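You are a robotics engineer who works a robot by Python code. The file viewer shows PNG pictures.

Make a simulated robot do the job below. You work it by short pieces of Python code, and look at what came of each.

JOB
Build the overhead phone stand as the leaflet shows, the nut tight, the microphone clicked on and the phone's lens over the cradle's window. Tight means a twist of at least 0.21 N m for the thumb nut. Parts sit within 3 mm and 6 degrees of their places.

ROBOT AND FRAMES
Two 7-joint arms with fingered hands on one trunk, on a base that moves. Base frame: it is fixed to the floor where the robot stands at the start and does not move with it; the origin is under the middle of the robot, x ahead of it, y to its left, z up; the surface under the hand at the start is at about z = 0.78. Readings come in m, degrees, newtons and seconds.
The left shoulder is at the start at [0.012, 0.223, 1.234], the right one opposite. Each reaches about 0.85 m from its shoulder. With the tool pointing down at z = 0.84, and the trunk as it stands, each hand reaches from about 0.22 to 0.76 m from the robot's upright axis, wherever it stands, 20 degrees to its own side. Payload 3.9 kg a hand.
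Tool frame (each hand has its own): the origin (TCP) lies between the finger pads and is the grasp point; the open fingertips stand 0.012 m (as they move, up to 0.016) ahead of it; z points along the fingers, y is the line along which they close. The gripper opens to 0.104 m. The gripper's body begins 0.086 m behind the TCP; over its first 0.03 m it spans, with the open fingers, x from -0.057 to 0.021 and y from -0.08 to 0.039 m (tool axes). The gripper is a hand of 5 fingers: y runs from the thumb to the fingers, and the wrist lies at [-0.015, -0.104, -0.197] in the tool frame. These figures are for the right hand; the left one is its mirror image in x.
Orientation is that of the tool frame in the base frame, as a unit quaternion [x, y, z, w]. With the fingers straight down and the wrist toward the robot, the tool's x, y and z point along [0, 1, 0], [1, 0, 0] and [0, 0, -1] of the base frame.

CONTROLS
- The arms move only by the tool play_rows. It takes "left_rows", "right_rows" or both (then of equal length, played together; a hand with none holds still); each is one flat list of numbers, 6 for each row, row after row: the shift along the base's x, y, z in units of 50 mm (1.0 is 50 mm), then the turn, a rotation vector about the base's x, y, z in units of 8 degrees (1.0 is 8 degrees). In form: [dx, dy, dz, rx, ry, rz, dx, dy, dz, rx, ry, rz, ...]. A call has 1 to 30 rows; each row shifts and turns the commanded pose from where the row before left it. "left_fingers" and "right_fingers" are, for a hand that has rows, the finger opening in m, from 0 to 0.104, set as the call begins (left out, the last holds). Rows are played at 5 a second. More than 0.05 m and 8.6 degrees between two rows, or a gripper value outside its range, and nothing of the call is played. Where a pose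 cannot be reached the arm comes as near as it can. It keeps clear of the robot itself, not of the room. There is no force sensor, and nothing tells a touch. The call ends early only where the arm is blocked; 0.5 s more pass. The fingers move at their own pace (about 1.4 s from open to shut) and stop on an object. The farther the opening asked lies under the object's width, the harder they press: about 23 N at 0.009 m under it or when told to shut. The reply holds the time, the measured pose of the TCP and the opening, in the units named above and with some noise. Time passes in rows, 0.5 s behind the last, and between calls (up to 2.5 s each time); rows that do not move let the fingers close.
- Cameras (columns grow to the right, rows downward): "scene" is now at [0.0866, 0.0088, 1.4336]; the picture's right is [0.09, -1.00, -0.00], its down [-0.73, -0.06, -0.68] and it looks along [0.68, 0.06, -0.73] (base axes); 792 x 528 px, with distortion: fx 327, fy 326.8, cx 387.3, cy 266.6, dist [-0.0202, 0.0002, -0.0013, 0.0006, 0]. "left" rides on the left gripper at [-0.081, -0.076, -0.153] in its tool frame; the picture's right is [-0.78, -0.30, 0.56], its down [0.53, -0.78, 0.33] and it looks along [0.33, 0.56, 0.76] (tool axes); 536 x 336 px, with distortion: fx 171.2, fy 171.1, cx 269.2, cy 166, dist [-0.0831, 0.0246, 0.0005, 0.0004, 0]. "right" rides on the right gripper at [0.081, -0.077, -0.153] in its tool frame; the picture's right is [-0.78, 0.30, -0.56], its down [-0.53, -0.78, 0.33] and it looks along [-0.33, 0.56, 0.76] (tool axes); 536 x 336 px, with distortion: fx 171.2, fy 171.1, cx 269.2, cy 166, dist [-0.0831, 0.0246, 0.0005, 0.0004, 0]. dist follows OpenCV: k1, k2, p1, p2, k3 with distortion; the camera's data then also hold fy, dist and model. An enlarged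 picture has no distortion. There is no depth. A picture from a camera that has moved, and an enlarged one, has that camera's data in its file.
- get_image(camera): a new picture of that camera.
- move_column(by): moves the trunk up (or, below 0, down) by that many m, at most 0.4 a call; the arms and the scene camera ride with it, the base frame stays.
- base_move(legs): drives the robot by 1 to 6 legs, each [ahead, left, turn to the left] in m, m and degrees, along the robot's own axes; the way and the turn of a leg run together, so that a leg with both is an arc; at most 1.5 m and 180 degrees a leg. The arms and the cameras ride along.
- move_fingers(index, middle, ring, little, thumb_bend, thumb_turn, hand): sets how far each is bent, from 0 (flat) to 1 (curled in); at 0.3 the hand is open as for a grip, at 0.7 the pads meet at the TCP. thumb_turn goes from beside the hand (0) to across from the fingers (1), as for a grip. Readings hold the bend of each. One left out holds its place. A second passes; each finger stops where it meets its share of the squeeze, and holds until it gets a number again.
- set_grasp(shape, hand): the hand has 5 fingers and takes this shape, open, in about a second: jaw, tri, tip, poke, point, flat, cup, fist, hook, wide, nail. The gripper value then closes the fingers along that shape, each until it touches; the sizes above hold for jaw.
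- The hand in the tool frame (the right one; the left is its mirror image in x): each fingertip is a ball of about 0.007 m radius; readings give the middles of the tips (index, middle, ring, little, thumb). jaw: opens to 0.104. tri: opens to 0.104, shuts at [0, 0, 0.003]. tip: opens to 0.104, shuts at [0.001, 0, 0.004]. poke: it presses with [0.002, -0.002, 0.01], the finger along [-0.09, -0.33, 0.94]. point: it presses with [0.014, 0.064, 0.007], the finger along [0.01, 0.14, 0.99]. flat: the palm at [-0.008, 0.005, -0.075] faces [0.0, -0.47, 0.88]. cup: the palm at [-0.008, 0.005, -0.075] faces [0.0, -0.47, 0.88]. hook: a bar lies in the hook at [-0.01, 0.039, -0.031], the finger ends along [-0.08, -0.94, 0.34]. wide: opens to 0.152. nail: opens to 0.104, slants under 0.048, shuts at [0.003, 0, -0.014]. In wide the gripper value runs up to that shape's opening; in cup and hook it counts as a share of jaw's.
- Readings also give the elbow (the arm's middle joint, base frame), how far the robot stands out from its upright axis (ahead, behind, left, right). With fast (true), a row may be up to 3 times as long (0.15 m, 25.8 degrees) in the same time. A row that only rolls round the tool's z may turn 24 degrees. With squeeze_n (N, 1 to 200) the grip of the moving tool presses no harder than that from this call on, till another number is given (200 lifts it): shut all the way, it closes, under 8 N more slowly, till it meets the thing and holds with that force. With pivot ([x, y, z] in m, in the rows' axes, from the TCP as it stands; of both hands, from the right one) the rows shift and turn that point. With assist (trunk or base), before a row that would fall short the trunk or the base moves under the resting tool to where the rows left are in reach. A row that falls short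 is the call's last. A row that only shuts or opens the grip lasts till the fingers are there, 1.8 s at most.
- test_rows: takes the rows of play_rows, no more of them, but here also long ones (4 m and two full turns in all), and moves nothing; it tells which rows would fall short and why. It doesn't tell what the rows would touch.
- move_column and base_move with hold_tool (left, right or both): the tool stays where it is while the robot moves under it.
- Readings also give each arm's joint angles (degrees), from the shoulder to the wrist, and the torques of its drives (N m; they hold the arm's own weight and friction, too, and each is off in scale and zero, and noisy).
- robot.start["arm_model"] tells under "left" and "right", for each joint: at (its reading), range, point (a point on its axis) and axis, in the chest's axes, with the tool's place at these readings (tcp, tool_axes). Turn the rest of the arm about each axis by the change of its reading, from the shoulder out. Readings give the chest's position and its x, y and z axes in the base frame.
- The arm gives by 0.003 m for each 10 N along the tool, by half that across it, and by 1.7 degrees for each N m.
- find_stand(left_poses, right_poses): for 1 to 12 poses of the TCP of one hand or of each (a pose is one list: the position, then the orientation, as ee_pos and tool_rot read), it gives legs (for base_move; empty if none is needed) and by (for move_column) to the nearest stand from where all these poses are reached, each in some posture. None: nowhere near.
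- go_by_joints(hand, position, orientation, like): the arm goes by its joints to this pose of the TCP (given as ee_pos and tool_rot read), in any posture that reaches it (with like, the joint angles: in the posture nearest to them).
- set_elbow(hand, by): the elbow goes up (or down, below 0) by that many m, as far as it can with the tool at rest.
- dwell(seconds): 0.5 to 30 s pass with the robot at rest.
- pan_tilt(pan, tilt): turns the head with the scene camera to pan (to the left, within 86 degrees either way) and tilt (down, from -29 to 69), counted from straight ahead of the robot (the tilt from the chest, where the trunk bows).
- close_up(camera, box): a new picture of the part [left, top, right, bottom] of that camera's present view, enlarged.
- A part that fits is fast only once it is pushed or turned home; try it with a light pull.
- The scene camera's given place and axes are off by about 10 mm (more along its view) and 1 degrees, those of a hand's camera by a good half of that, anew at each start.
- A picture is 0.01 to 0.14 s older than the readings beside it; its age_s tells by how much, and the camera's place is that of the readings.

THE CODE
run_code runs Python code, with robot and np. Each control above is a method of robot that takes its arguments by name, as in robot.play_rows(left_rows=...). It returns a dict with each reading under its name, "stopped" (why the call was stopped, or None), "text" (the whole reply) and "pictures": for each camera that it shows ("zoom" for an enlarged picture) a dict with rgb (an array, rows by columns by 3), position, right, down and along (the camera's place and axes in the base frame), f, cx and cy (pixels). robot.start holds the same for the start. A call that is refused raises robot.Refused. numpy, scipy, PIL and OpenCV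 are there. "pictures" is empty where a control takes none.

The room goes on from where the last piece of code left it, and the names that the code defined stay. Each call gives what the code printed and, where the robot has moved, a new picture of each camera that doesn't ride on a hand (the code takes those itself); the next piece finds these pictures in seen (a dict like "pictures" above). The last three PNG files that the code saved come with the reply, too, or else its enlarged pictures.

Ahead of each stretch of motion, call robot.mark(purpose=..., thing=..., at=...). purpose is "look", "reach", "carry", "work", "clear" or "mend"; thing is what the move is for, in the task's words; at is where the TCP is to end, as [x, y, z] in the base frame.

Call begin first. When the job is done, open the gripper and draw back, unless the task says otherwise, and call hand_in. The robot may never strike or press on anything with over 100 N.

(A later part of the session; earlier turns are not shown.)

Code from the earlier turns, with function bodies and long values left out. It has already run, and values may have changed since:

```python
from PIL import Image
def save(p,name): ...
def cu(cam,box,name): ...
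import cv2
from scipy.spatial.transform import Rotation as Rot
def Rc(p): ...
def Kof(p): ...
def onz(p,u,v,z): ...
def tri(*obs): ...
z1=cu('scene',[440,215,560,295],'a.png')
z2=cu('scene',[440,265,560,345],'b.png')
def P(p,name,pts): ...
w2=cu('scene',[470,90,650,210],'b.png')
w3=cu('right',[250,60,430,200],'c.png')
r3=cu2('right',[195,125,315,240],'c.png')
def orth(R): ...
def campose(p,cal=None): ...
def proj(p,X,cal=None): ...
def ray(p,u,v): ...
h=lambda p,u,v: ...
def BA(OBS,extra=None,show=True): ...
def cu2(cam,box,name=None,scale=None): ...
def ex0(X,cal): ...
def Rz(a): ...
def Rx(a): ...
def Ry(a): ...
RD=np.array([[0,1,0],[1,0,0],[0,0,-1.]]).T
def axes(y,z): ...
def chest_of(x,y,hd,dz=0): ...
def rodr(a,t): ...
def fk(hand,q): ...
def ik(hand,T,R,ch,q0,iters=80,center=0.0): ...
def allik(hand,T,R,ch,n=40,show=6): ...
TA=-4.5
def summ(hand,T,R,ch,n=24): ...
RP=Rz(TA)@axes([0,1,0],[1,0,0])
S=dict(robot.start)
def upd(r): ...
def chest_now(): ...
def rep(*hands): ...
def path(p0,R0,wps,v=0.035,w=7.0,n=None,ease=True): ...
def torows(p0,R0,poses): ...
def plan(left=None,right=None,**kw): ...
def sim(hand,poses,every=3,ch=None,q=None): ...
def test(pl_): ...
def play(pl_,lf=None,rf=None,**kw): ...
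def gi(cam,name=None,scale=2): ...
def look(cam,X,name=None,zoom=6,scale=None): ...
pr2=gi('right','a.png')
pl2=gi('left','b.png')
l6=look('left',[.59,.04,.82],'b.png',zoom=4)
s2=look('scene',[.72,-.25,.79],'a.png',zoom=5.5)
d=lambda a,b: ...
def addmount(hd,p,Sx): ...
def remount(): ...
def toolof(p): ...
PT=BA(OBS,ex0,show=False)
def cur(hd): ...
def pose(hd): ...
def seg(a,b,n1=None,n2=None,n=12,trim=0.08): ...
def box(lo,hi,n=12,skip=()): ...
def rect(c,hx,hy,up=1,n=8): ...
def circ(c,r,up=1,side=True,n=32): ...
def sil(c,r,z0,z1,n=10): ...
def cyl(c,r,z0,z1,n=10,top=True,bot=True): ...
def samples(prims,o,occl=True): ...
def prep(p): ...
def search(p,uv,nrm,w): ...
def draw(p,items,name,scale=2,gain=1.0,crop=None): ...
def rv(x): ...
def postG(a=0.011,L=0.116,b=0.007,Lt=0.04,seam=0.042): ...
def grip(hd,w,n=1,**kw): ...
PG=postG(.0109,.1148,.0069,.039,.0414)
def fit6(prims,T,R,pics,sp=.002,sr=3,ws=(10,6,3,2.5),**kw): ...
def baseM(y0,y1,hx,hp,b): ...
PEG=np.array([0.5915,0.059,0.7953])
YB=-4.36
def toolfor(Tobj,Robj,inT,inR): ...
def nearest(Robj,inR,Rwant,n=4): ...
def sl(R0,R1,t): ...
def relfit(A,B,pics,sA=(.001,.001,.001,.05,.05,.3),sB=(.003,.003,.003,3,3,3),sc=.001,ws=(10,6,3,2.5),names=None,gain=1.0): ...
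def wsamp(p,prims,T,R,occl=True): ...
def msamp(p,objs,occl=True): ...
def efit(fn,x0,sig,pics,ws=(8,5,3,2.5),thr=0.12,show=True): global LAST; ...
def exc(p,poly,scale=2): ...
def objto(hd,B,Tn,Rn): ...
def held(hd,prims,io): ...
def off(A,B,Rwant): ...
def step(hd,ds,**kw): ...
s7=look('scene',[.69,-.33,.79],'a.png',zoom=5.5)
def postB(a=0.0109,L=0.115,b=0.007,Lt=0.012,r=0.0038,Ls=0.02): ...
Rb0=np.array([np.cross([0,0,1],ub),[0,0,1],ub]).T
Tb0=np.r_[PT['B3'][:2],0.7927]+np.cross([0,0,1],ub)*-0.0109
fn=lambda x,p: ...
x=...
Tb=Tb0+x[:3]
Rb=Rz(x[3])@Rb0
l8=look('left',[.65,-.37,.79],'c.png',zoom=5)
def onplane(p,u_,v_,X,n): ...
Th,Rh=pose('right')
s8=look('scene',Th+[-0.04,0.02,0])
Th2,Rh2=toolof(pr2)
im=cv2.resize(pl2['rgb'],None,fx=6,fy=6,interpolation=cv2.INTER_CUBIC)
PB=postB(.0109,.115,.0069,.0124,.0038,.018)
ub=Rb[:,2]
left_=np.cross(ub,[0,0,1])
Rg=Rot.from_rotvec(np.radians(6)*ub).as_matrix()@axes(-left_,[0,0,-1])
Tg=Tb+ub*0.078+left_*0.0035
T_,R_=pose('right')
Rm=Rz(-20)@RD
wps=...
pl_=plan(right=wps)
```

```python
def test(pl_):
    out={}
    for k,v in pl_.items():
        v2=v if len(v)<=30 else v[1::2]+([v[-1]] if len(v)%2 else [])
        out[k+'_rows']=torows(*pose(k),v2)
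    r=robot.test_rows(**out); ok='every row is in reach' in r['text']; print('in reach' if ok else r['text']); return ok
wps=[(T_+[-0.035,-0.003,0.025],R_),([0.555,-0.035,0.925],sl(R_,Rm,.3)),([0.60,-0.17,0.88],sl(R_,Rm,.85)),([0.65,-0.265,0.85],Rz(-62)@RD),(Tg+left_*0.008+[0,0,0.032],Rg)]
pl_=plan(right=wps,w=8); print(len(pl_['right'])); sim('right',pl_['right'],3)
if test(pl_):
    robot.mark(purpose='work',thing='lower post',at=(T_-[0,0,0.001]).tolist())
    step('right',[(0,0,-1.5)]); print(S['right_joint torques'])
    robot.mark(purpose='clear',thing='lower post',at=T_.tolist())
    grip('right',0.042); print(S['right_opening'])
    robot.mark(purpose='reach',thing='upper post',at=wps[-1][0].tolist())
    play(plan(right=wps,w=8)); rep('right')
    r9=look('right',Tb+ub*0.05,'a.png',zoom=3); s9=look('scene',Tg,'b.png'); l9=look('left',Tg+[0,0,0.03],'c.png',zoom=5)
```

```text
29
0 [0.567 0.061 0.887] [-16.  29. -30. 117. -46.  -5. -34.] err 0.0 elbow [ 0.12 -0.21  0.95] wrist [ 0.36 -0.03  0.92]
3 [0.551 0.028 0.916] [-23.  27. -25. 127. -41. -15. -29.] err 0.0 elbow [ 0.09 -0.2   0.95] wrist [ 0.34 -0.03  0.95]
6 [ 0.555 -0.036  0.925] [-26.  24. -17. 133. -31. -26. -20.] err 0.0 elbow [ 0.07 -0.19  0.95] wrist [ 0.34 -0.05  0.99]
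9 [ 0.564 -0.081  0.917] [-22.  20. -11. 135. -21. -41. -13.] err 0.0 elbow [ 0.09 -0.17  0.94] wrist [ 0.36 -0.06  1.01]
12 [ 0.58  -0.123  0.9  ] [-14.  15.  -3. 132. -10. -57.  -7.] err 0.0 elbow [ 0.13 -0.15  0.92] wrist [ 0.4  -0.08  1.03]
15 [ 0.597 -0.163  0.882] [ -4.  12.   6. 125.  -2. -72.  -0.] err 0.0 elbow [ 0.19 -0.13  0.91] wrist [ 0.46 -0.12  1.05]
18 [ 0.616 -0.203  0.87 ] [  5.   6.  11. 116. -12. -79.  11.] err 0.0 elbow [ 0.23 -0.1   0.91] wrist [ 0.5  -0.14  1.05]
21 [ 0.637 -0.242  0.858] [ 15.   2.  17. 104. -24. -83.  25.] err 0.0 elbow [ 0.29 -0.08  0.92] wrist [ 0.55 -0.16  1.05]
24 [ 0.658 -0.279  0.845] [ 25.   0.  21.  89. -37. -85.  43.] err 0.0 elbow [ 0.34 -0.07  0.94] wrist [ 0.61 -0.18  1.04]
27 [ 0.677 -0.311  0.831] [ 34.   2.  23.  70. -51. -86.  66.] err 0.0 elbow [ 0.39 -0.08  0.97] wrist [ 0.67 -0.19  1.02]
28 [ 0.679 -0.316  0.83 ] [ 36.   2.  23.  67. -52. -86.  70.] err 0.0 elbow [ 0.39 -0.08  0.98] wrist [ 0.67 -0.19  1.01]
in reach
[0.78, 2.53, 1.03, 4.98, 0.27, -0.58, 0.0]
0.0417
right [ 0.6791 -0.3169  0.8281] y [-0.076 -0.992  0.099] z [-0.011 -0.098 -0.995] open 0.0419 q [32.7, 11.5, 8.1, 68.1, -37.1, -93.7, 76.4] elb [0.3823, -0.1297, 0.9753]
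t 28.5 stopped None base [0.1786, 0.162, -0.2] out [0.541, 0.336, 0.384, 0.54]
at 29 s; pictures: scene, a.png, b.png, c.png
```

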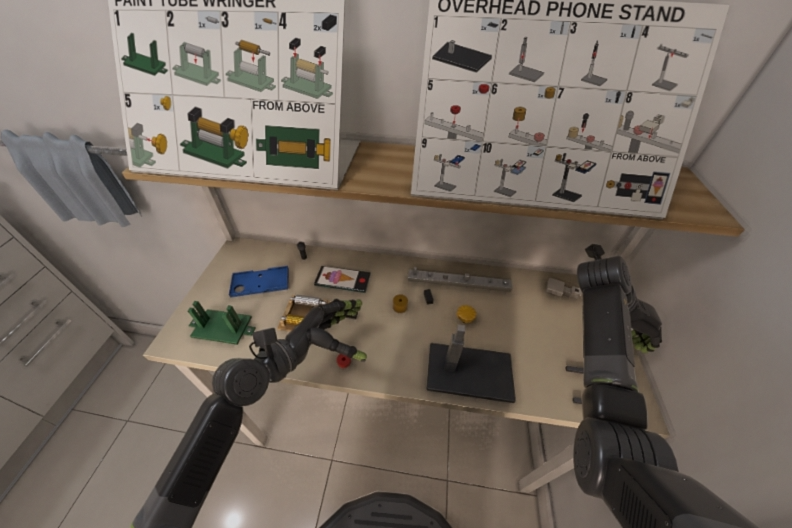

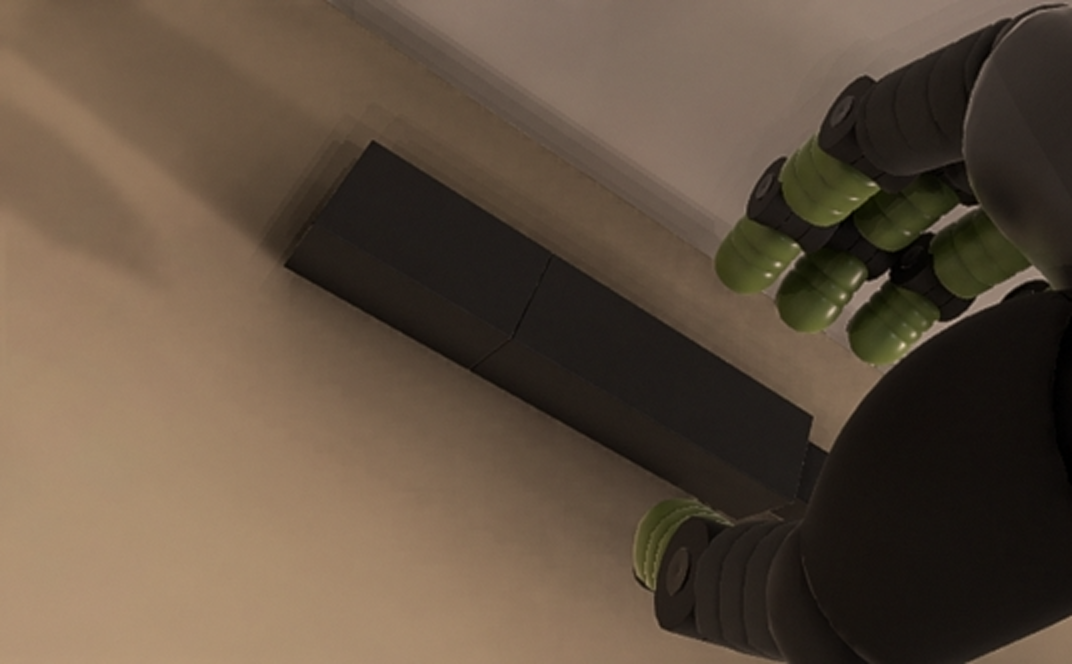

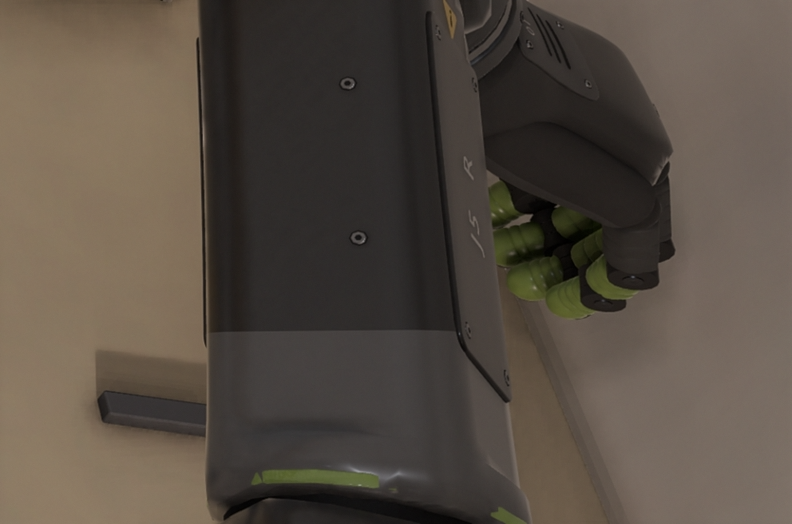

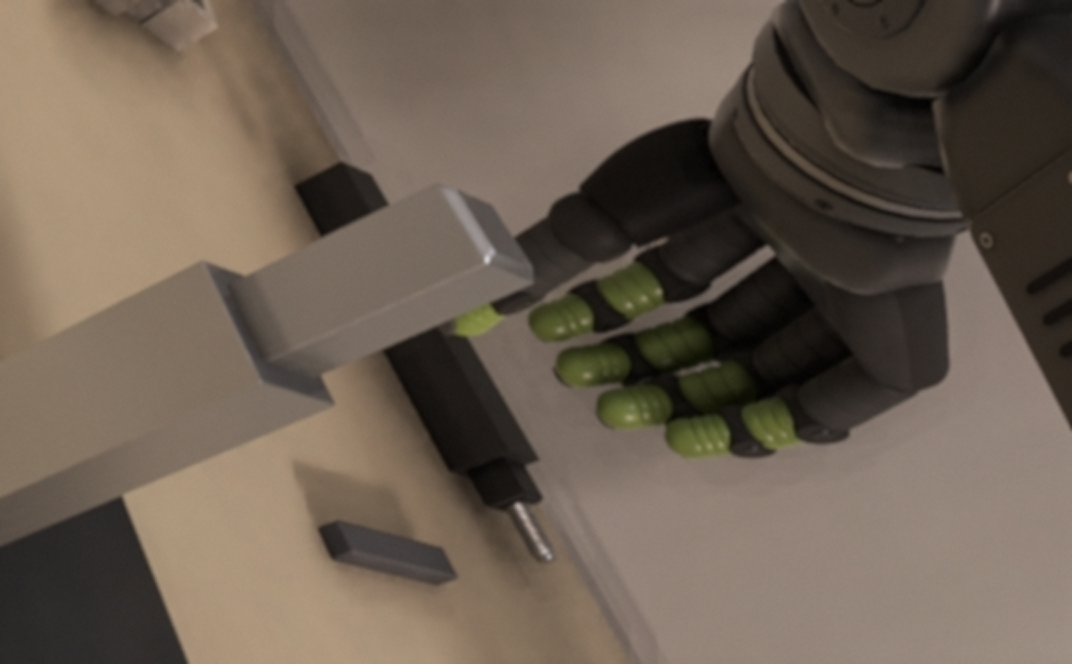

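```python
T2,R2=fit6(PB,Tb,Rb,[r9],sp=[.002,.002,.0005],sr=[.2,.2,1]); print(T2)
print('table edge',[onz(r9,(a+.5)/2,(b+.5)/2,.782) for a,b in[(330,2),(520,125),(710,250)]])
w4=cu2('scene',[490,385,640,515],'a.png'); w5=cu2('scene',[640,140,790,270],'b.png')
print(S['right_fingertips'])
```

```text
fit [('right', 135, 0.44)] sd [0.0001 0.0003 0.0004 0.185  0.1687 0.1544]
  d [ 1.46  0.91 -0.5 ] [ 0.06 -0.11 -0.16]
[ 0.7575 -0.3321  0.7926]
table edge [array([ 0.7776, -0.3836,  0.782 ]), array([ 0.7273, -0.3807,  0.782 ]), array([ 0.6682, -0.3767,  0.782 ])]
[[0.0056, 0.0283, 0.0043], [-0.0113, 0.0291, 0.0046], [-0.0283, 0.0282, -0.0005], [-0.0425, 0.0306, -0.0119], [-0.0013, -0.0297, 0.003]]
at 29 s; pictures: a.png, b.png
```

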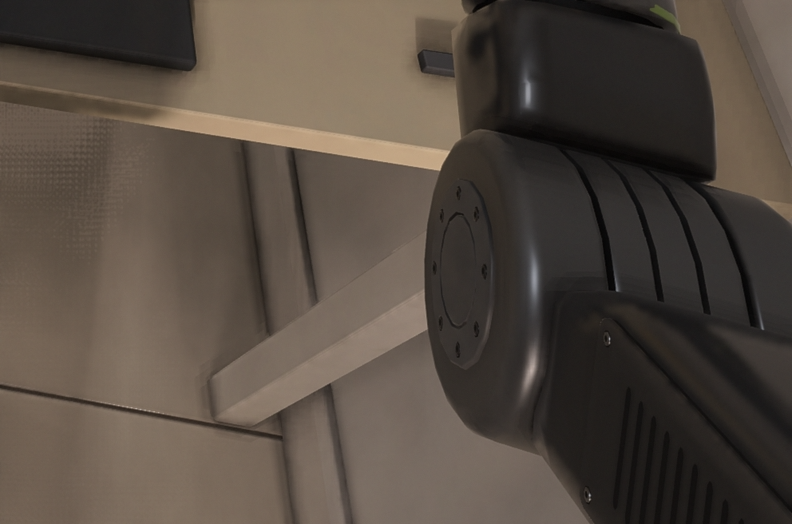

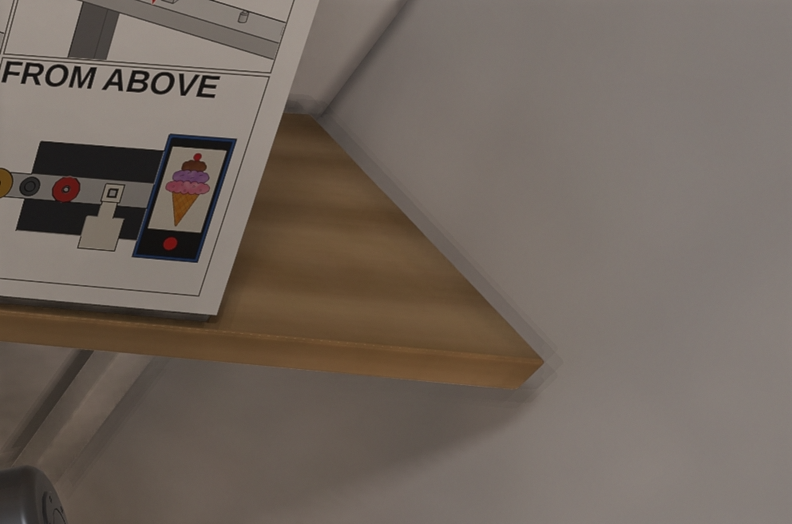

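```python
print('skirting foot',onz(w4,243,143,0),onz(w4,283,436,0),onz(w4,294,520,0))
print('skirting top', [onz(w4,298,152,z) for z in(0.06,0.08,0.1)],[onz(w4,349,480,z) for z in(0.06,0.08,0.1)])
X,e=tri((w5,217,315),(w2,303,301),(w3,290,139)); print('leaflet',X,e)
X,e=tri((w5,544,362),(w3,374,247),h(pl2,913,277)); print('shelf corner top',X,e)
o,d_=ray(w5,520,389); t=(X[0]-o[0])/d_[0]; print('under',o+d_*t)
print('front edge',onz(w5,0,310,X[2]),onz(w5,544,362,X[2]),'back corner',onz(w5,311,114,X[2]))
print(tri((w5,323,113),(w2,490,176),(w3,365,128)))
```

```text
skirting foot [ 0.7721 -0.393   0.    ] [ 0.5045 -0.373   0.    ] [ 0.4404 -0.3678  0.    ]
skirting top [array([ 0.7462, -0.4255,  0.06  ]), array([ 0.7391, -0.417 ,  0.08  ]), array([ 0.7321, -0.4085,  0.1   ])] [array([ 0.4657, -0.4019,  0.06  ]), array([ 0.4627, -0.3938,  0.08  ]), array([ 0.4596, -0.3856,  0.1   ])]
leaflet [ 0.7126 -0.255   1.1264] [0.0003, 0.0004, 0.0006]
shelf corner top [ 0.7022 -0.3831  1.1192] [0.0008, 0.0007, 0.0004]
under [ 0.7022 -0.3854  1.1036]
front edge [ 0.7184 -0.1734  1.1192] [ 0.7008 -0.382   1.1192] back corner [ 0.901  -0.399   1.1192]
(array([ 0.9043, -0.4093,  1.1151]), [0.003, 0.0063, 0.0034])
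at 29 s; pictures: none, as the robot has not moved
```

```python
Tb2=(T2+Tb)/2; Tg=Tb2+ub*0.078+left_*0.001; Tg[2]=0.7975
robot.mark(purpose='reach',thing='upper post',at=Tg.tolist())
play(plan(right=[(Tg+left_*0.001+[0,0,0.015],Rg),(Tg,Rg)],v=0.012),rf=0.038); rep('right'); print(Tg)
grip('right',0.0); rep('right'); print(S['right_fingertips'])
r9=look('right',Tb+ub*0.045,None,zoom=3.5); l9=look('left',Tg,None,zoom=6)
Tq,Rq=fit6(PB,Tb2-left_*0.005,Rz(-4.5)@Rb,[r9,l9],sp=[.004,.004,.001],sr=[3,1,4],ws=(16,10,6,3,2.5))
draw(r9,[(PB,Tq,Rq)],'a.png',gain=1.5);draw(l9,[(PB,Tq,Rq)],'b.png',gain=1.5)
Th,Rh=toolof(r9); inT=Rh.T@(Tq-Th); inR=Rh.T@Rq; print('in hand',inT,inR)
```

```text
right [ 0.6786 -0.3241  0.7973] y [-0.078 -0.991  0.105] z [-0.006 -0.105 -0.994] open 0.038 q [32.3, 11.8, 8.5, 62.6, -37.1, -88.5, 79.9] elb [0.3784, -0.1318, 0.9732]
t 29.8 stopped None base [0.1786, 0.162, -0.2] out [0.539, 0.336, 0.384, 0.547]
[ 0.6791 -0.3255  0.7975]
right [ 0.6787 -0.3232  0.7971] y [-0.075 -0.992  0.104] z [-0.005 -0.104 -0.995] open 0.0191 q [32.3, 11.7, 8.5, 62.6, -37.1, -88.5, 79.9] elb [0.3776, -0.1287, 0.971]
t 31.3 stopped None base [0.1786, 0.162, -0.2] out [0.539, 0.336, 0.384, 0.538]
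[[0.0057, 0.017, 0.004], [-0.0117, 0.0154, 0.0037], [-0.0279, 0.0128, 0.0012], [-0.0423, 0.014, -0.0121], [0.0014, -0.016, 0.0034]]
fit [('right', 93, 0.31), ('left', 115, 0.83)] sd [0.0001 0.0003 0.0004 0.3581 0.207  0.2235]
  d [-0.42 -0.27 -0.11] [-0.51  0.26 -2.94]
in hand [0.0782 0.0081 0.0054] [[-0.1305  0.0066 -0.9914]
 [ 0.987   0.0954 -0.1292]
 [ 0.0937 -0.9954 -0.0189]]
at 31 s; pictures: scene, a.png, b.png
```

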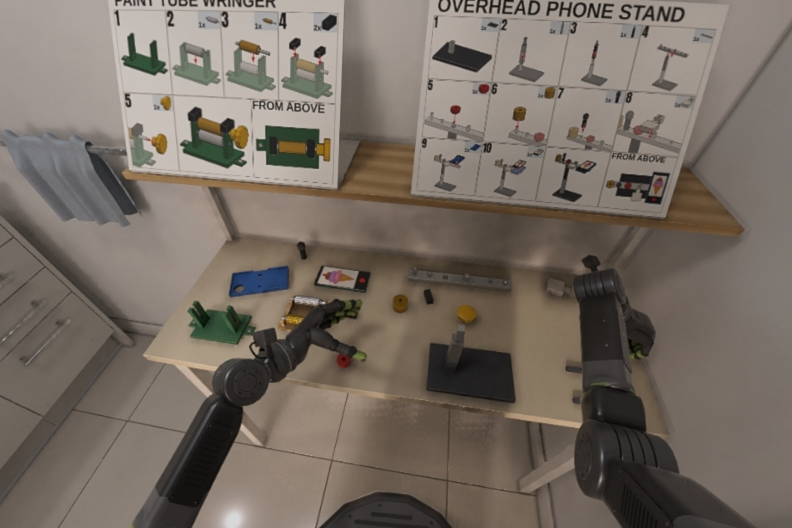

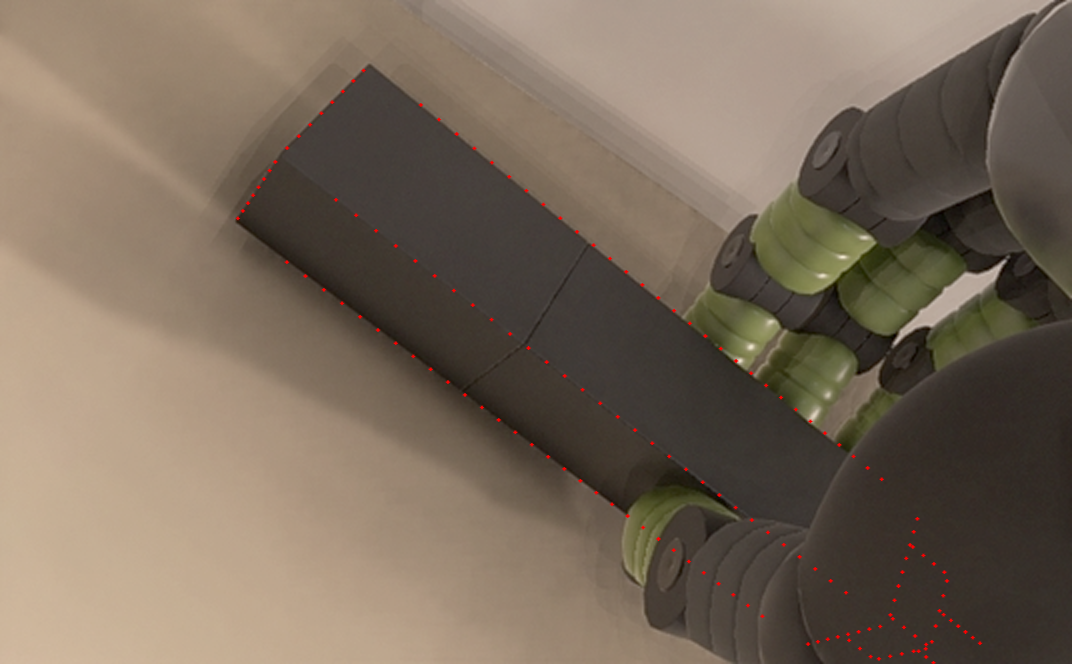

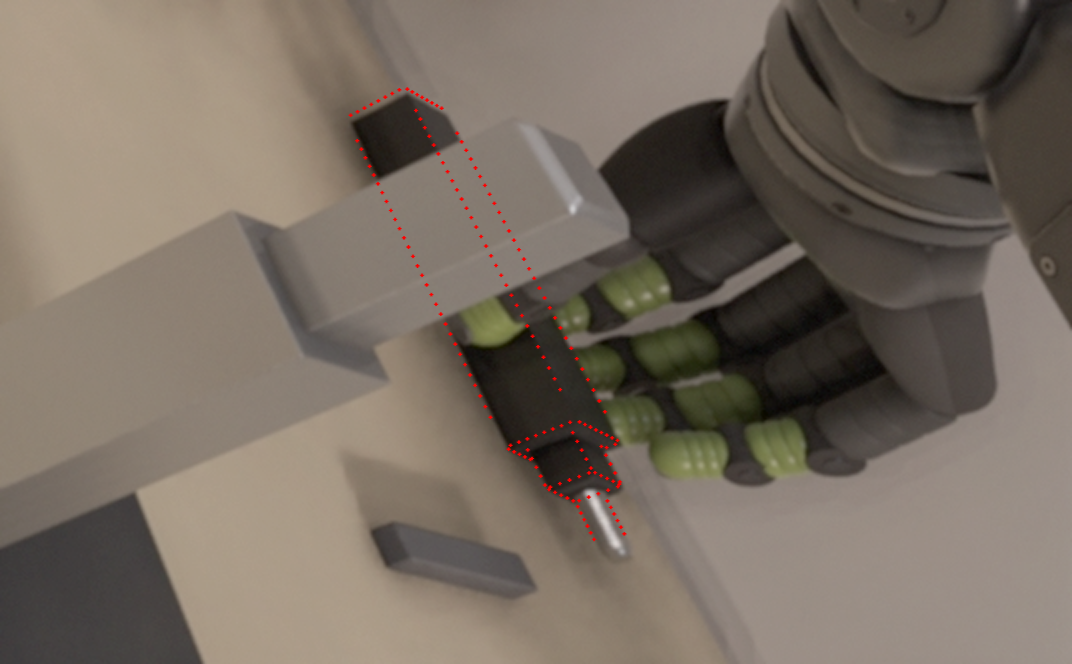

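```python
s10=look('scene',PEG+[0,0,0.09],None); l10=look('left',PEG+[0,0,0.1],None,zoom=3.5)
TG,RG=fit6(PG,np.array([0.5907,0.0581,0.7946]),Rz(YB),[s10,l10]); print(TG,np.degrees(Rot.from_matrix(RG@Rz(YB).T).as_rotvec()))
draw(s10,[(PG,TG,RG)],'c.png',scale=1)
TOP1=TG+RG@[0,0,0.1148]
Ro=nearest(Rz(YB),inR,RP)
Tt,Rt=toolfor(TOP1+[0,0,0.056],Ro,inT,inR); print(Tt,Rt)
T_,R_=pose('right')
wps=[(T_+[-0.004,0.012,0.03],R_),([0.645,-0.25,0.86],Rz(-60)@RD),([0.605,-0.16,0.93],sl(Rt,Rm,.85)),([0.595,-0.05,1.03],sl(Rt,Rm,.33)),(Tt+[0.002,-0.015,0.012],sl(Rt,Rm,.05)),(Tt,Rt)]
pl_=plan(right=wps,w=8); print(len(pl_['right'])); sim('right',pl_['right'],3)
print([ ((a+b@inT)-TOP1-[0,0,.04]).round(3).tolist() for a,b in pl_['right'][-12:]])
ok=test(pl_)
```

```text
fit [('scene', 195, 0.22), ('left', 181, 0.45)] sd [0.0001 0.0001 0.0001 0.0579 0.0734 0.2575]
  d [0.39 0.8  1.48] [-0.06 -0.09  0.27]
[0.5911 0.0589 0.7961] [-0.0565 -0.0874  0.2729]
[0.5869 0.061  1.0455] [[-0.0164 -0.0201  0.9997]
 [-0.1296  0.9914  0.0178]
 [-0.9914 -0.1292 -0.0189]]
29
0 [ 0.677 -0.317  0.815] [ 32.  11.   8.  67. -37. -92.  78.] err 0.0 elbow [ 0.38 -0.13  0.97] wrist [ 0.67 -0.19  1.  ]
3 [ 0.658 -0.277  0.848] [ 23.  11.   7.  89. -28. -94.  58.] err 0.0 elbow [ 0.33 -0.13  0.94] wrist [ 0.62 -0.17  1.04]
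6 [ 0.638 -0.236  0.869] [ 14.  14.   5. 105. -16. -92.  41.] err 0.0 elbow [ 0.29 -0.14  0.93] wrist [ 0.56 -0.16  1.06]
9 [ 0.618 -0.198  0.898] [  7.  19.   1. 119.  -7. -89.  28.] err 0.0 elbow [ 0.25 -0.17  0.93] wrist [ 0.51 -0.13  1.08]
12 [ 0.605 -0.161  0.929] [  3.  26.  -1. 128.   5. -84.  16.] err 0.0 elbow [ 0.23 -0.2   0.94] wrist [ 0.47 -0.12  1.1 ]
15 [ 0.601 -0.127  0.963] [ -1.  31.  -9. 136.  -2. -75.   8.] err 0.0 elbow [ 0.21 -0.23  0.95] wrist [ 0.43 -0.09  1.1 ]
18 [ 0.598 -0.093  0.999] [ -3.  37. -16. 141.  -8. -64.  -0.] err 0.0 elbow [ 0.2  -0.26  0.97] wrist [ 0.4  -0.08  1.1 ]
21 [ 0.595 -0.054  1.028] [ -4.  43. -21. 142. -12. -50. -11.] err 0.0089 elbow [ 0.19 -0.28  0.99] wrist [ 0.39 -0.07  1.09]
24 [0.592 0.002 1.05 ] [  2.  47. -31. 142. -14. -40. -25.] err 0.0089 elbow [ 0.22 -0.29  1.  ] wrist [ 0.39 -0.06  1.09]
27 [0.588 0.055 1.052] [ 12.  51. -43. 141. -11. -34. -39.] err 0.0 elbow [ 0.25 -0.31  1.02] wrist [ 0.39 -0.04  1.08]
28 [0.587 0.061 1.046] [ 12.  51. -44. 140. -12. -32. -40.] err 0.0 elbow [ 0.25 -0.31  1.02] wrist [ 0.39 -0.04  1.08]
[[0.004, -0.101, -0.01], [0.001, -0.094, -0.004], [-0.002, -0.087, 0.001], [-0.004, -0.08, 0.006], [-0.006, -0.073, 0.01], [-0.006, -0.063, 0.014], [-0.006, -0.051, 0.018], [-0.006, -0.038, 0.023], [-0.004, -0.024, 0.026], [-0.002, -0.012, 0.028], [-0.001, -0.004, 0.022], [0.0, 0.0, 0.016]]
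right hand would fall short: row 24 (row 24: joint 4 at its end (1 is at the shoulder); short by 0.021 m and 8.0 degrees; another posture of the arm reaches the last pose; with assist the robot looks for a place from which the rows are in reach)
right fingertips at the last pose, as now bent (base frame): [[0.591, 0.075, 1.038], [0.591, 0.075, 1.055], [0.587, 0.075, 1.072], [0.575, 0.078, 1.086], [0.59, 0.043, 1.047]]
at 31 s; pictures: scene, c.png
```

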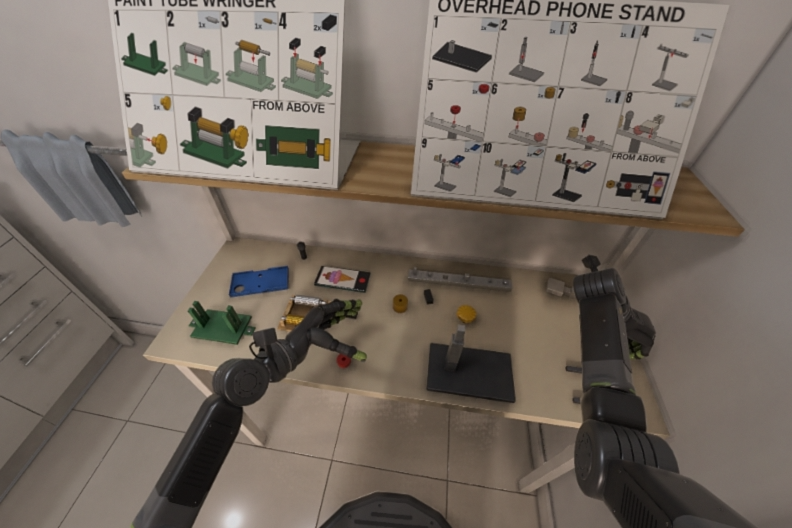

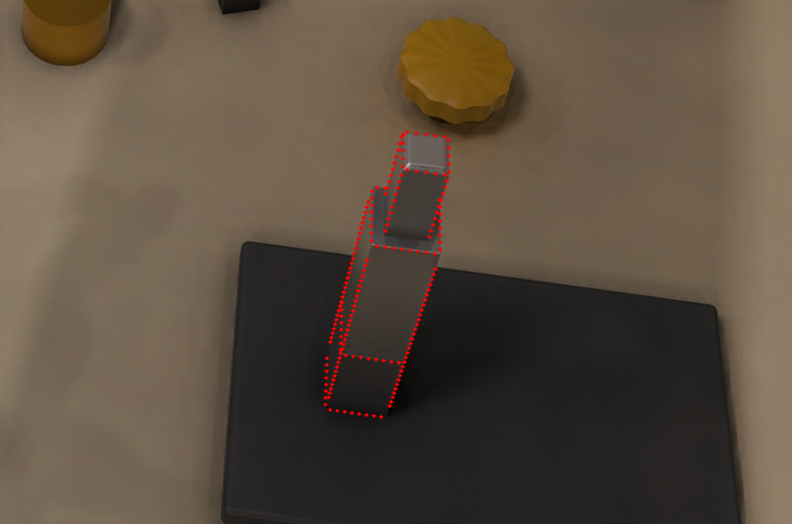

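```python
q0=np.array(S['right_joint angles'])
for dx,dy,dz in[(0,0,0.04),(-0.08,0.04,0),(-0.06,0.04,0),(-0.1,0.04,0)]:
    c,C=chest_now(); ch=(c+[dx,dy,dz],C); T1=T_+[dx,dy,max(dz,0.03)]
    w=[([min(0.645,T1[0]),max(-0.25,T1[1]+0.06),0.88],Rz(-60)@RD),([0.595,-0.14,0.945],sl(Rt,Rm,.85)),([0.595,-0.05,1.03],sl(Rt,Rm,.33)),(Tt+[0.002,-0.015,0.012],sl(Rt,Rm,.05)),(Tt,Rt)]
    print(dx,dy,dz); sim('right',path(T1,R_,w,w=8),7,ch=ch,q=q0)
for st in [(0.18,0.2,0,0.0),(0.14,0.2,0,0.0),(0.10,0.2,0,0.0),(0.10,0.2,0,0.04)]:
    print(st,summ('right',[.588,.01,1.07],Rz(TA)@RD,chest_of(*st)))
```

```text
0 0 0.04
0 [ 0.675 -0.315  0.842] [ 30.  11.   8.  68. -36. -89.  76.] err 0.0 elbow [ 0.37 -0.13  1.  ] wrist [ 0.66 -0.19  1.03]
7 [ 0.618 -0.201  0.908] [  6.  16.   1. 114. -12. -87.  35.] err 0.0 elbow [ 0.25 -0.15  0.96] wrist [ 0.52 -0.13  1.09]
14 [ 0.595 -0.111  0.973] [ -4.  30. -14. 134.  -9. -71.  12.] err 0.0 elbow [ 0.19 -0.22  0.99] wrist [ 0.42 -0.08  1.11]
21 [ 0.595 -0.039  1.035] [ -6.  46. -28. 139. -24. -42.  -6.] err 0.0 elbow [ 0.18 -0.29  1.04] wrist [ 0.38 -0.07  1.09]
27 [0.587 0.061 1.046] [ 10.  51. -49. 135. -26. -27. -30.] err 0.0 elbow [ 0.24 -0.31  1.06] wrist [ 0.39 -0.04  1.08]
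-0.08 0.04 0
0 [ 0.599 -0.276  0.834] [ 31.  12.   8.  71. -35. -93.  73.] err 0.0 elbow [ 0.29 -0.09  0.97] wrist [ 0.58 -0.15  1.02]
7 [ 0.597 -0.186  0.909] [ 20.  17.   2. 104. -10. -89.  30.] err 0.0 elbow [ 0.23 -0.12  0.94] wrist [ 0.5  -0.11  1.09]
14 [ 0.595 -0.113  0.973] [ 11.  30.  -8. 122.   4. -72.   2.] err 0.0 elbow [ 0.19 -0.18  0.96] wrist [ 0.42 -0.08  1.11]
21 [ 0.595 -0.039  1.035] [  8.  47. -21. 129.   1. -39. -20.] err 0.0 elbow [ 0.16 -0.26  1.01] wrist [ 0.38 -0.07  1.09]
27 [0.587 0.061 1.046] [ 23.  54. -44. 126.   1. -21. -42.] err 0.0 elbow [ 0.2  -0.28  1.05] wrist [ 0.39 -0.04  1.08]
-0.06 0.04 0
0 [ 0.619 -0.276  0.834] [ 31.  12.   8.  71. -35. -93.  73.] err 0.0 elbow [ 0.31 -0.09  0.97] wrist [ 0.6  -0.15  1.02]
7 [ 0.61  -0.186  0.909] [ 18.  17.   3. 106.  -9. -90.  30.] err 0.0 elbow [ 0.25 -0.12  0.94] wrist [ 0.51 -0.11  1.09]
14 [ 0.595 -0.113  0.973] [  8.  30.  -6. 126.   4. -73.   3.] err 0.0 elbow [ 0.19 -0.18  0.95] wrist [ 0.42 -0.08  1.11]
21 [ 0.595 -0.039  1.035] [  3.  48. -18. 133.  -0. -40. -19.] err 0.0 elbow [ 0.16 -0.26  1.01] wrist [ 0.38 -0.07  1.09]
27 [0.587 0.061 1.046] [ 19.  55. -41. 130.  -2. -22. -41.] err 0.0 elbow [ 0.21 -0.28  1.05] wrist [ 0.39 -0.04  1.08]
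-0.1 0.04 0
0 [ 0.579 -0.276  0.834] [ 31.  12.   8.  71. -35. -93.  73.] err 0.0 elbow [ 0.27 -0.09  0.97] wrist [ 0.56 -0.15  1.02]
7 [ 0.585 -0.186  0.909] [ 21.  17.   2. 102. -10. -89.  30.] err 0.0 elbow [ 0.22 -0.12  0.95] wrist [ 0.48 -0.11  1.09]
14 [ 0.595 -0.113  0.973] [ 15.  29.  -9. 118.   5. -71.   2.] err 0.0 elbow [ 0.18 -0.18  0.96] wrist [ 0.42 -0.08  1.11]
21 [ 0.595 -0.039  1.035] [ 12.  46. -23. 126.   3. -38. -21.] err 0.0 elbow [ 0.16 -0.25  1.01] wrist [ 0.38 -0.07  1.09]
27 [0.587 0.061 1.046] [ 27.  53. -46. 122.   3. -19. -43.] err 0.0 elbow [ 0.2  -0.28  1.05] wrist [ 0.39 -0.04  1.08]
(0.18, 0.2, 0, 0.0) low [  53   41  -38  132   44 -113   60] e[ 0.4  -0.23  1.09] | best [ 78  54 -68 132  56 -96  75] e[ 0.4  -0.28  1.2 ]
(0.14, 0.2, 0, 0.0) low [  51   35  -33  124   37 -113   51] e[ 0.38 -0.2   1.07] | best [ 84  53 -76 124  56 -89  73] e[ 0.37 -0.27  1.22]
(0.1, 0.2, 0, 0.0) low [  49   26  -27  115   28 -113   39] e[ 0.35 -0.16  1.05] | best [  56   36  -39  115   39 -106   50] e[ 0.35 -0.21  1.09]
(0.1, 0.2, 0, 0.04) low [  35   -5   -2  116   -8 -113    2] e[0.31 0.   1.02] | best [ 61  44 -55 116  43 -94  60] e[ 0.33 -0.24  1.16]
at 31 s; pictures: none, as the robot has not moved
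```

```python
robot.mark(purpose='carry',thing='upper post',at=Tt.tolist())
step('right',[(0,2,8),(-2,5,16),(-2,4,12)])
upd(robot.base_move(legs=[[-0.08,0.08,0]],hold_tool='left')); rep()
T_,R_=pose('right')
r9=look('right',T_+R_@inT+R_@inR@[0,0,0.04],None,zoom=3.5); H=held('right',PB,(inT,inR))
Tq,Rq=fit6(PB,H[1],H[2],[r9],sp=.002,sr=3,ws=(14,8,5,3,2.5)); draw(r9,[(PB,Tq,Rq)],'a.png',gain=1.5)
Th,Rh=toolof(r9); inT=Rh.T@(Tq-Th); inR=Rh.T@Rq; print('in hand',inT,inR)
```

```text
left [0.6004 0.2454 0.9108] y [0.978 0.209 0.001] z [ 0.198 -0.921 -0.335] open 0.1038 q [6.7, 5.2, -14.4, 98.9, 46.4, -37.4, 37.9] elb [0.1665, 0.4919, 0.9108]
right [ 0.5954 -0.2375  0.8338] y [-0.079 -0.991  0.103] z [-0.007 -0.103 -0.995] open 0.0157 q [31.9, 11.2, 8.4, 70.6, -37.6, -94.7, 75.6] elb [0.2965, -0.0465, 0.9699]
t 35.6 stopped None base [0.1019, 0.2433, -0.4] out [0.57, 0.336, 0.305, 0.53]
fit [('right', 88, 0.13)] sd [0.0002 0.0006 0.0009 0.4664 0.7791 0.5347]
  d [-0.68  0.06 -1.61] [-1.55  0.84  0.5 ]
in hand [0.0775 0.008  0.007 ] [[-0.1214  0.0189 -0.9924]
 [ 0.9905  0.0673 -0.1199]
 [ 0.0645 -0.9976 -0.0269]]
at 36 s; pictures: scene, a.png
```

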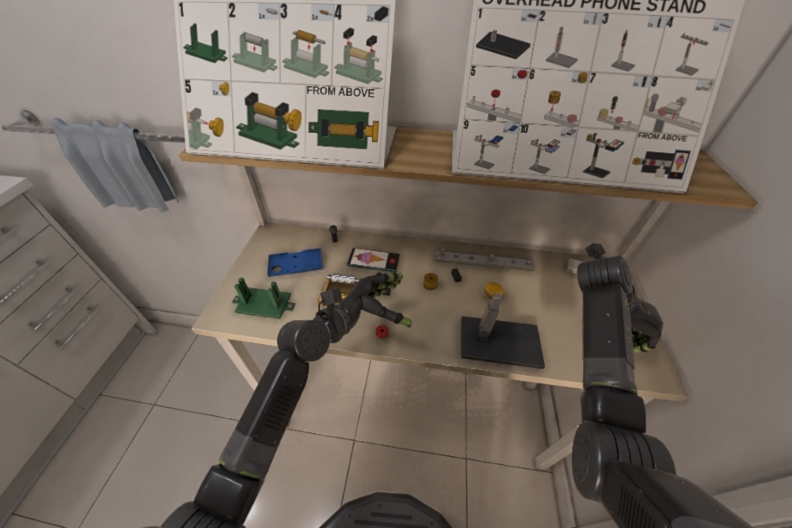

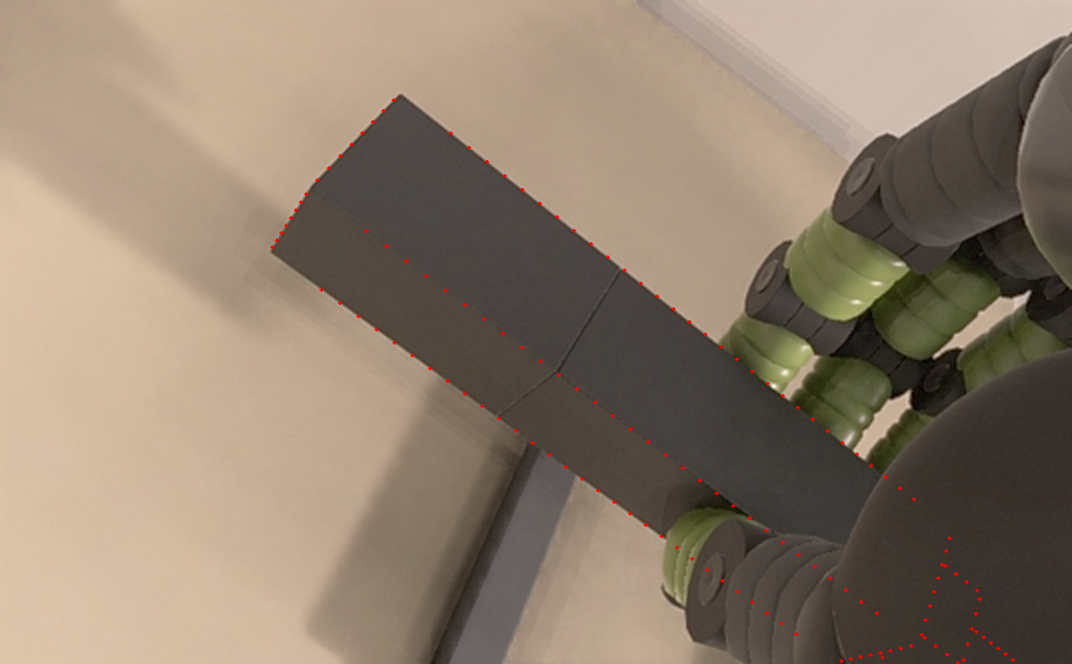

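```python
Tt,Rt=toolfor(TOP1+[0,0,0.055],Ro,inT,inR); print(Tt)
wps=[([0.597,-0.2,0.885],Rz(-58)@RD),([0.595,-0.14,0.945],sl(Rt,Rm,.85)),([0.595,-0.05,1.025],sl(Rt,Rm,.33)),(Tt+[0.002,-0.018,0.010],sl(Rt,Rm,.05)),(Tt,Rt)]
pl_=plan(right=wps,w=8); print(len(pl_['right'])); sim('right',pl_['right'],4)
if test(pl_):
    robot.mark(purpose='carry',thing='upper post',at=Tt.tolist())
    play(pl_); rep('right')
    r8=look('right',TOP1+[0,0,0.045],'a.png',zoom=4); l7=look('left',TOP1+[0,0,0.06],'b.png',zoom=4); s6=look('scene',TOP1+[0,0,0.09],'c.png')
```

```text
[0.586  0.0604 1.0439]
28
0 [ 0.596 -0.234  0.84 ] [ 31.  11.   8.  73. -36. -94.  72.] err 0.0 elbow [ 0.29 -0.05  0.97] wrist [ 0.58 -0.11  1.03]
4 [ 0.597 -0.202  0.882] [ 25.  15.   8.  92. -17. -92.  44.] err 0.0 elbow [ 0.26 -0.07  0.95] wrist [ 0.53 -0.12  1.08]
8 [ 0.596 -0.169  0.918] [ 18.  21.   5. 105.  -3. -86.  23.] err 0.0 elbow [ 0.22 -0.1   0.95] wrist [ 0.49 -0.1   1.1 ]
12 [ 0.595 -0.133  0.952] [ 14.  29.   1. 115.  12. -77.   5.] err 0.0 elbow [ 0.2  -0.14  0.96] wrist [ 0.45 -0.09  1.12]
16 [ 0.595 -0.098  0.989] [  6.  36.  -4. 124.   9. -60.  -7.] err 0.0 elbow [ 0.16 -0.17  0.97] wrist [ 0.41 -0.07  1.11]
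20 [ 0.595 -0.054  1.023] [  2.  46. -10. 127.   8. -39. -20.] err 0.0 elbow [ 0.14 -0.22  1.  ] wrist [ 0.38 -0.07  1.09]
24 [0.59  0.017 1.051] [  8.  56. -24. 128.   6. -24. -35.] err 0.0 elbow [ 0.16 -0.25  1.05] wrist [ 0.38 -0.05  1.09]
27 [0.586 0.06  1.044] [ 16.  58. -36. 126.   5. -16. -44.] err 0.0 elbow [ 0.18 -0.25  1.06] wrist [ 0.39 -0.04  1.08]
in reach
right [0.5855 0.0621 1.046 ] y [ 0.008  0.993 -0.12 ] z [ 0.999 -0.012 -0.031] open 0.0158 q [16.9, 58.6, -36.5, 126.4, 5.1, -16.7, -43.5] elb [0.1764, -0.255, 1.064]
t 42.3 stopped None base [0.1019, 0.2432, -0.4] out [0.569, 0.336, 0.305, 0.576]
at 42 s; pictures: scene, a.png, b.png, c.png
```

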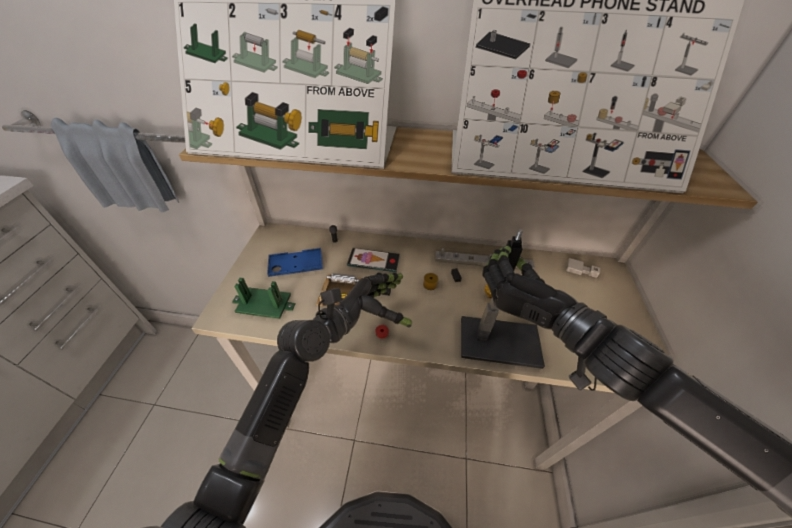

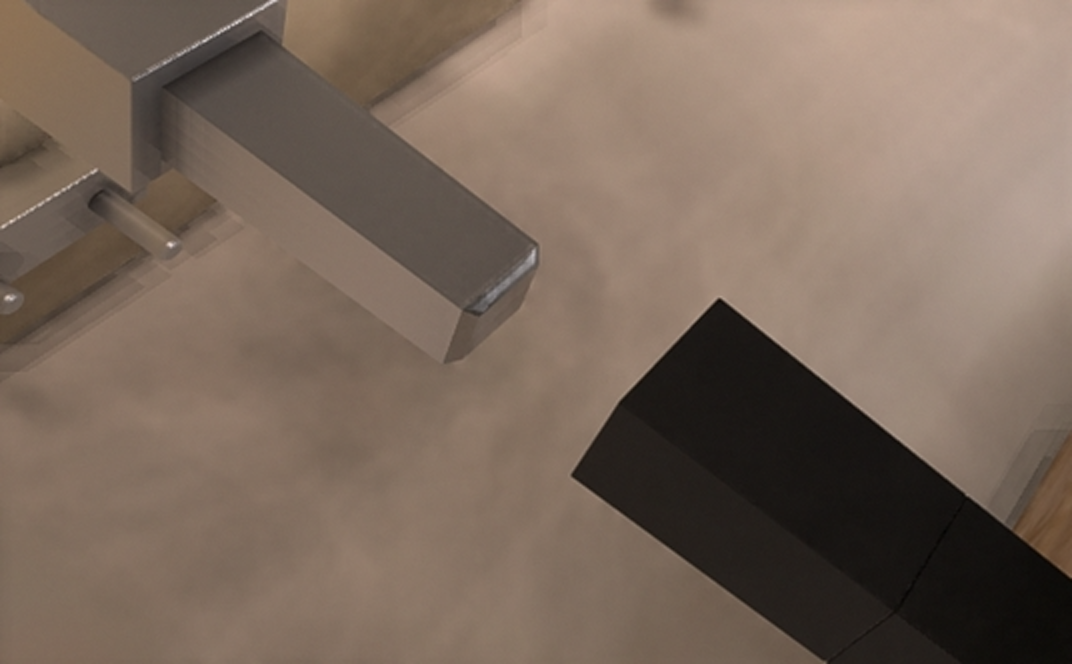

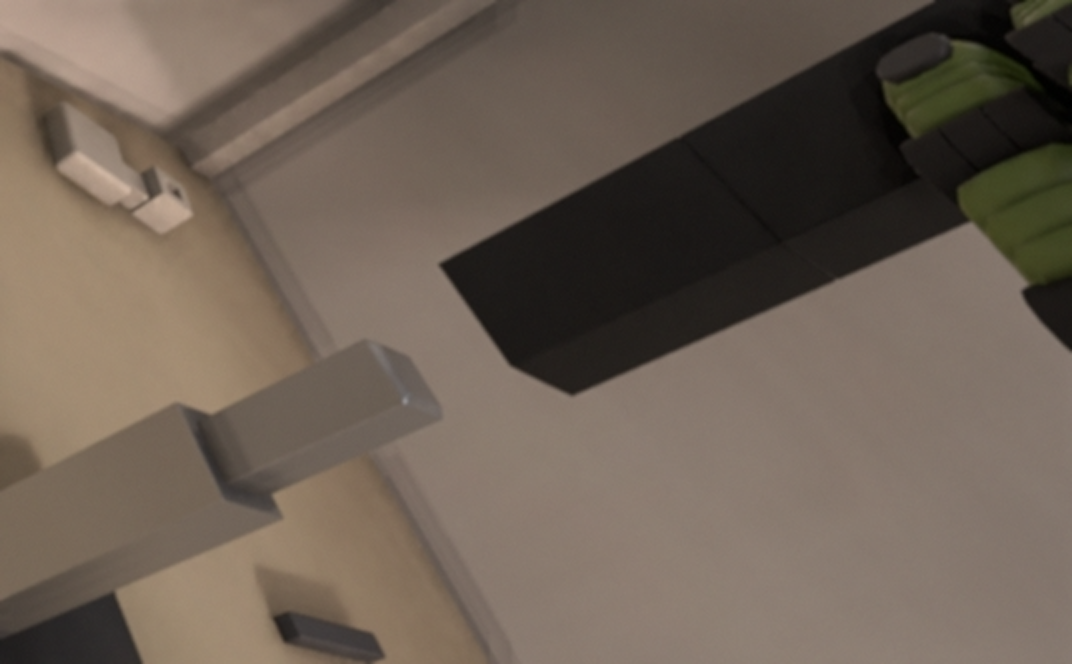

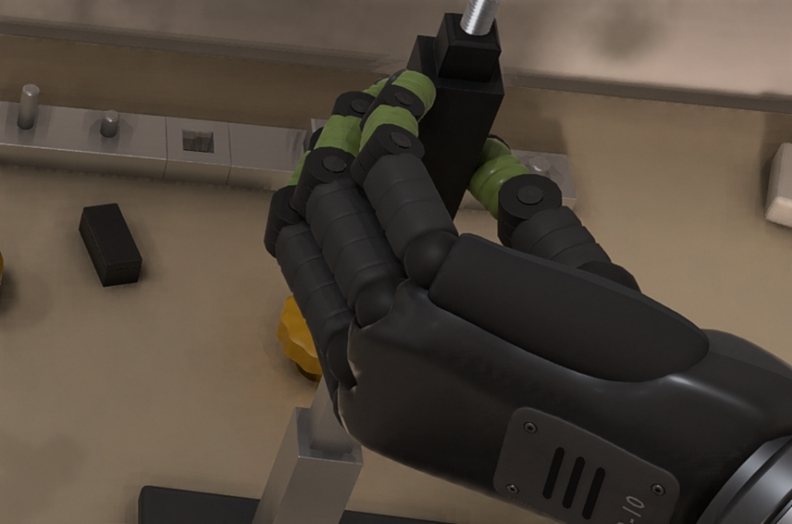

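```python
exc(s6,[(260,230),(360,70),(437,75),(420,130),(455,225),(792,330),(792,524),(420,524),(320,420)],1)
exc(l7,[(870,60),(940,20),(1072,0),(1072,360),(900,170)])
A,B=relfit((PG,TG,Rz(YB)),held('right',PB,(inT,inR)),[r8,l7,s6],sA=(.001,.001,.001,.3,.3,.5),names=['a.png','b.png','c.png'],ws=(14,8,5,3,2.5),gain=1.4)
def top(A,L): return (None,A[1]+A[2]@[0,0,L],A[2])
off(top(A,.1148),B,Ro); print(np.degrees(Rot.from_matrix(A[2]@Rz(YB).T).as_rotvec()))
```

```text
shifts [[-1.0, -0.9, -0.9], [0.1, 0.4, -0.1], [1.0, 0.2, -0.2]] [('right', 123, 0.25), ('left', 183, 0.26), ('scene', 129, 0.3)]
A [0.5913 0.0583 0.9096] off mm [-0.47  3.44 58.95] rot [-0.16  0.51 -0.76]
[0.0767 0.1128 0.0142]
at 42 s; pictures: a.png, b.png, c.png
```

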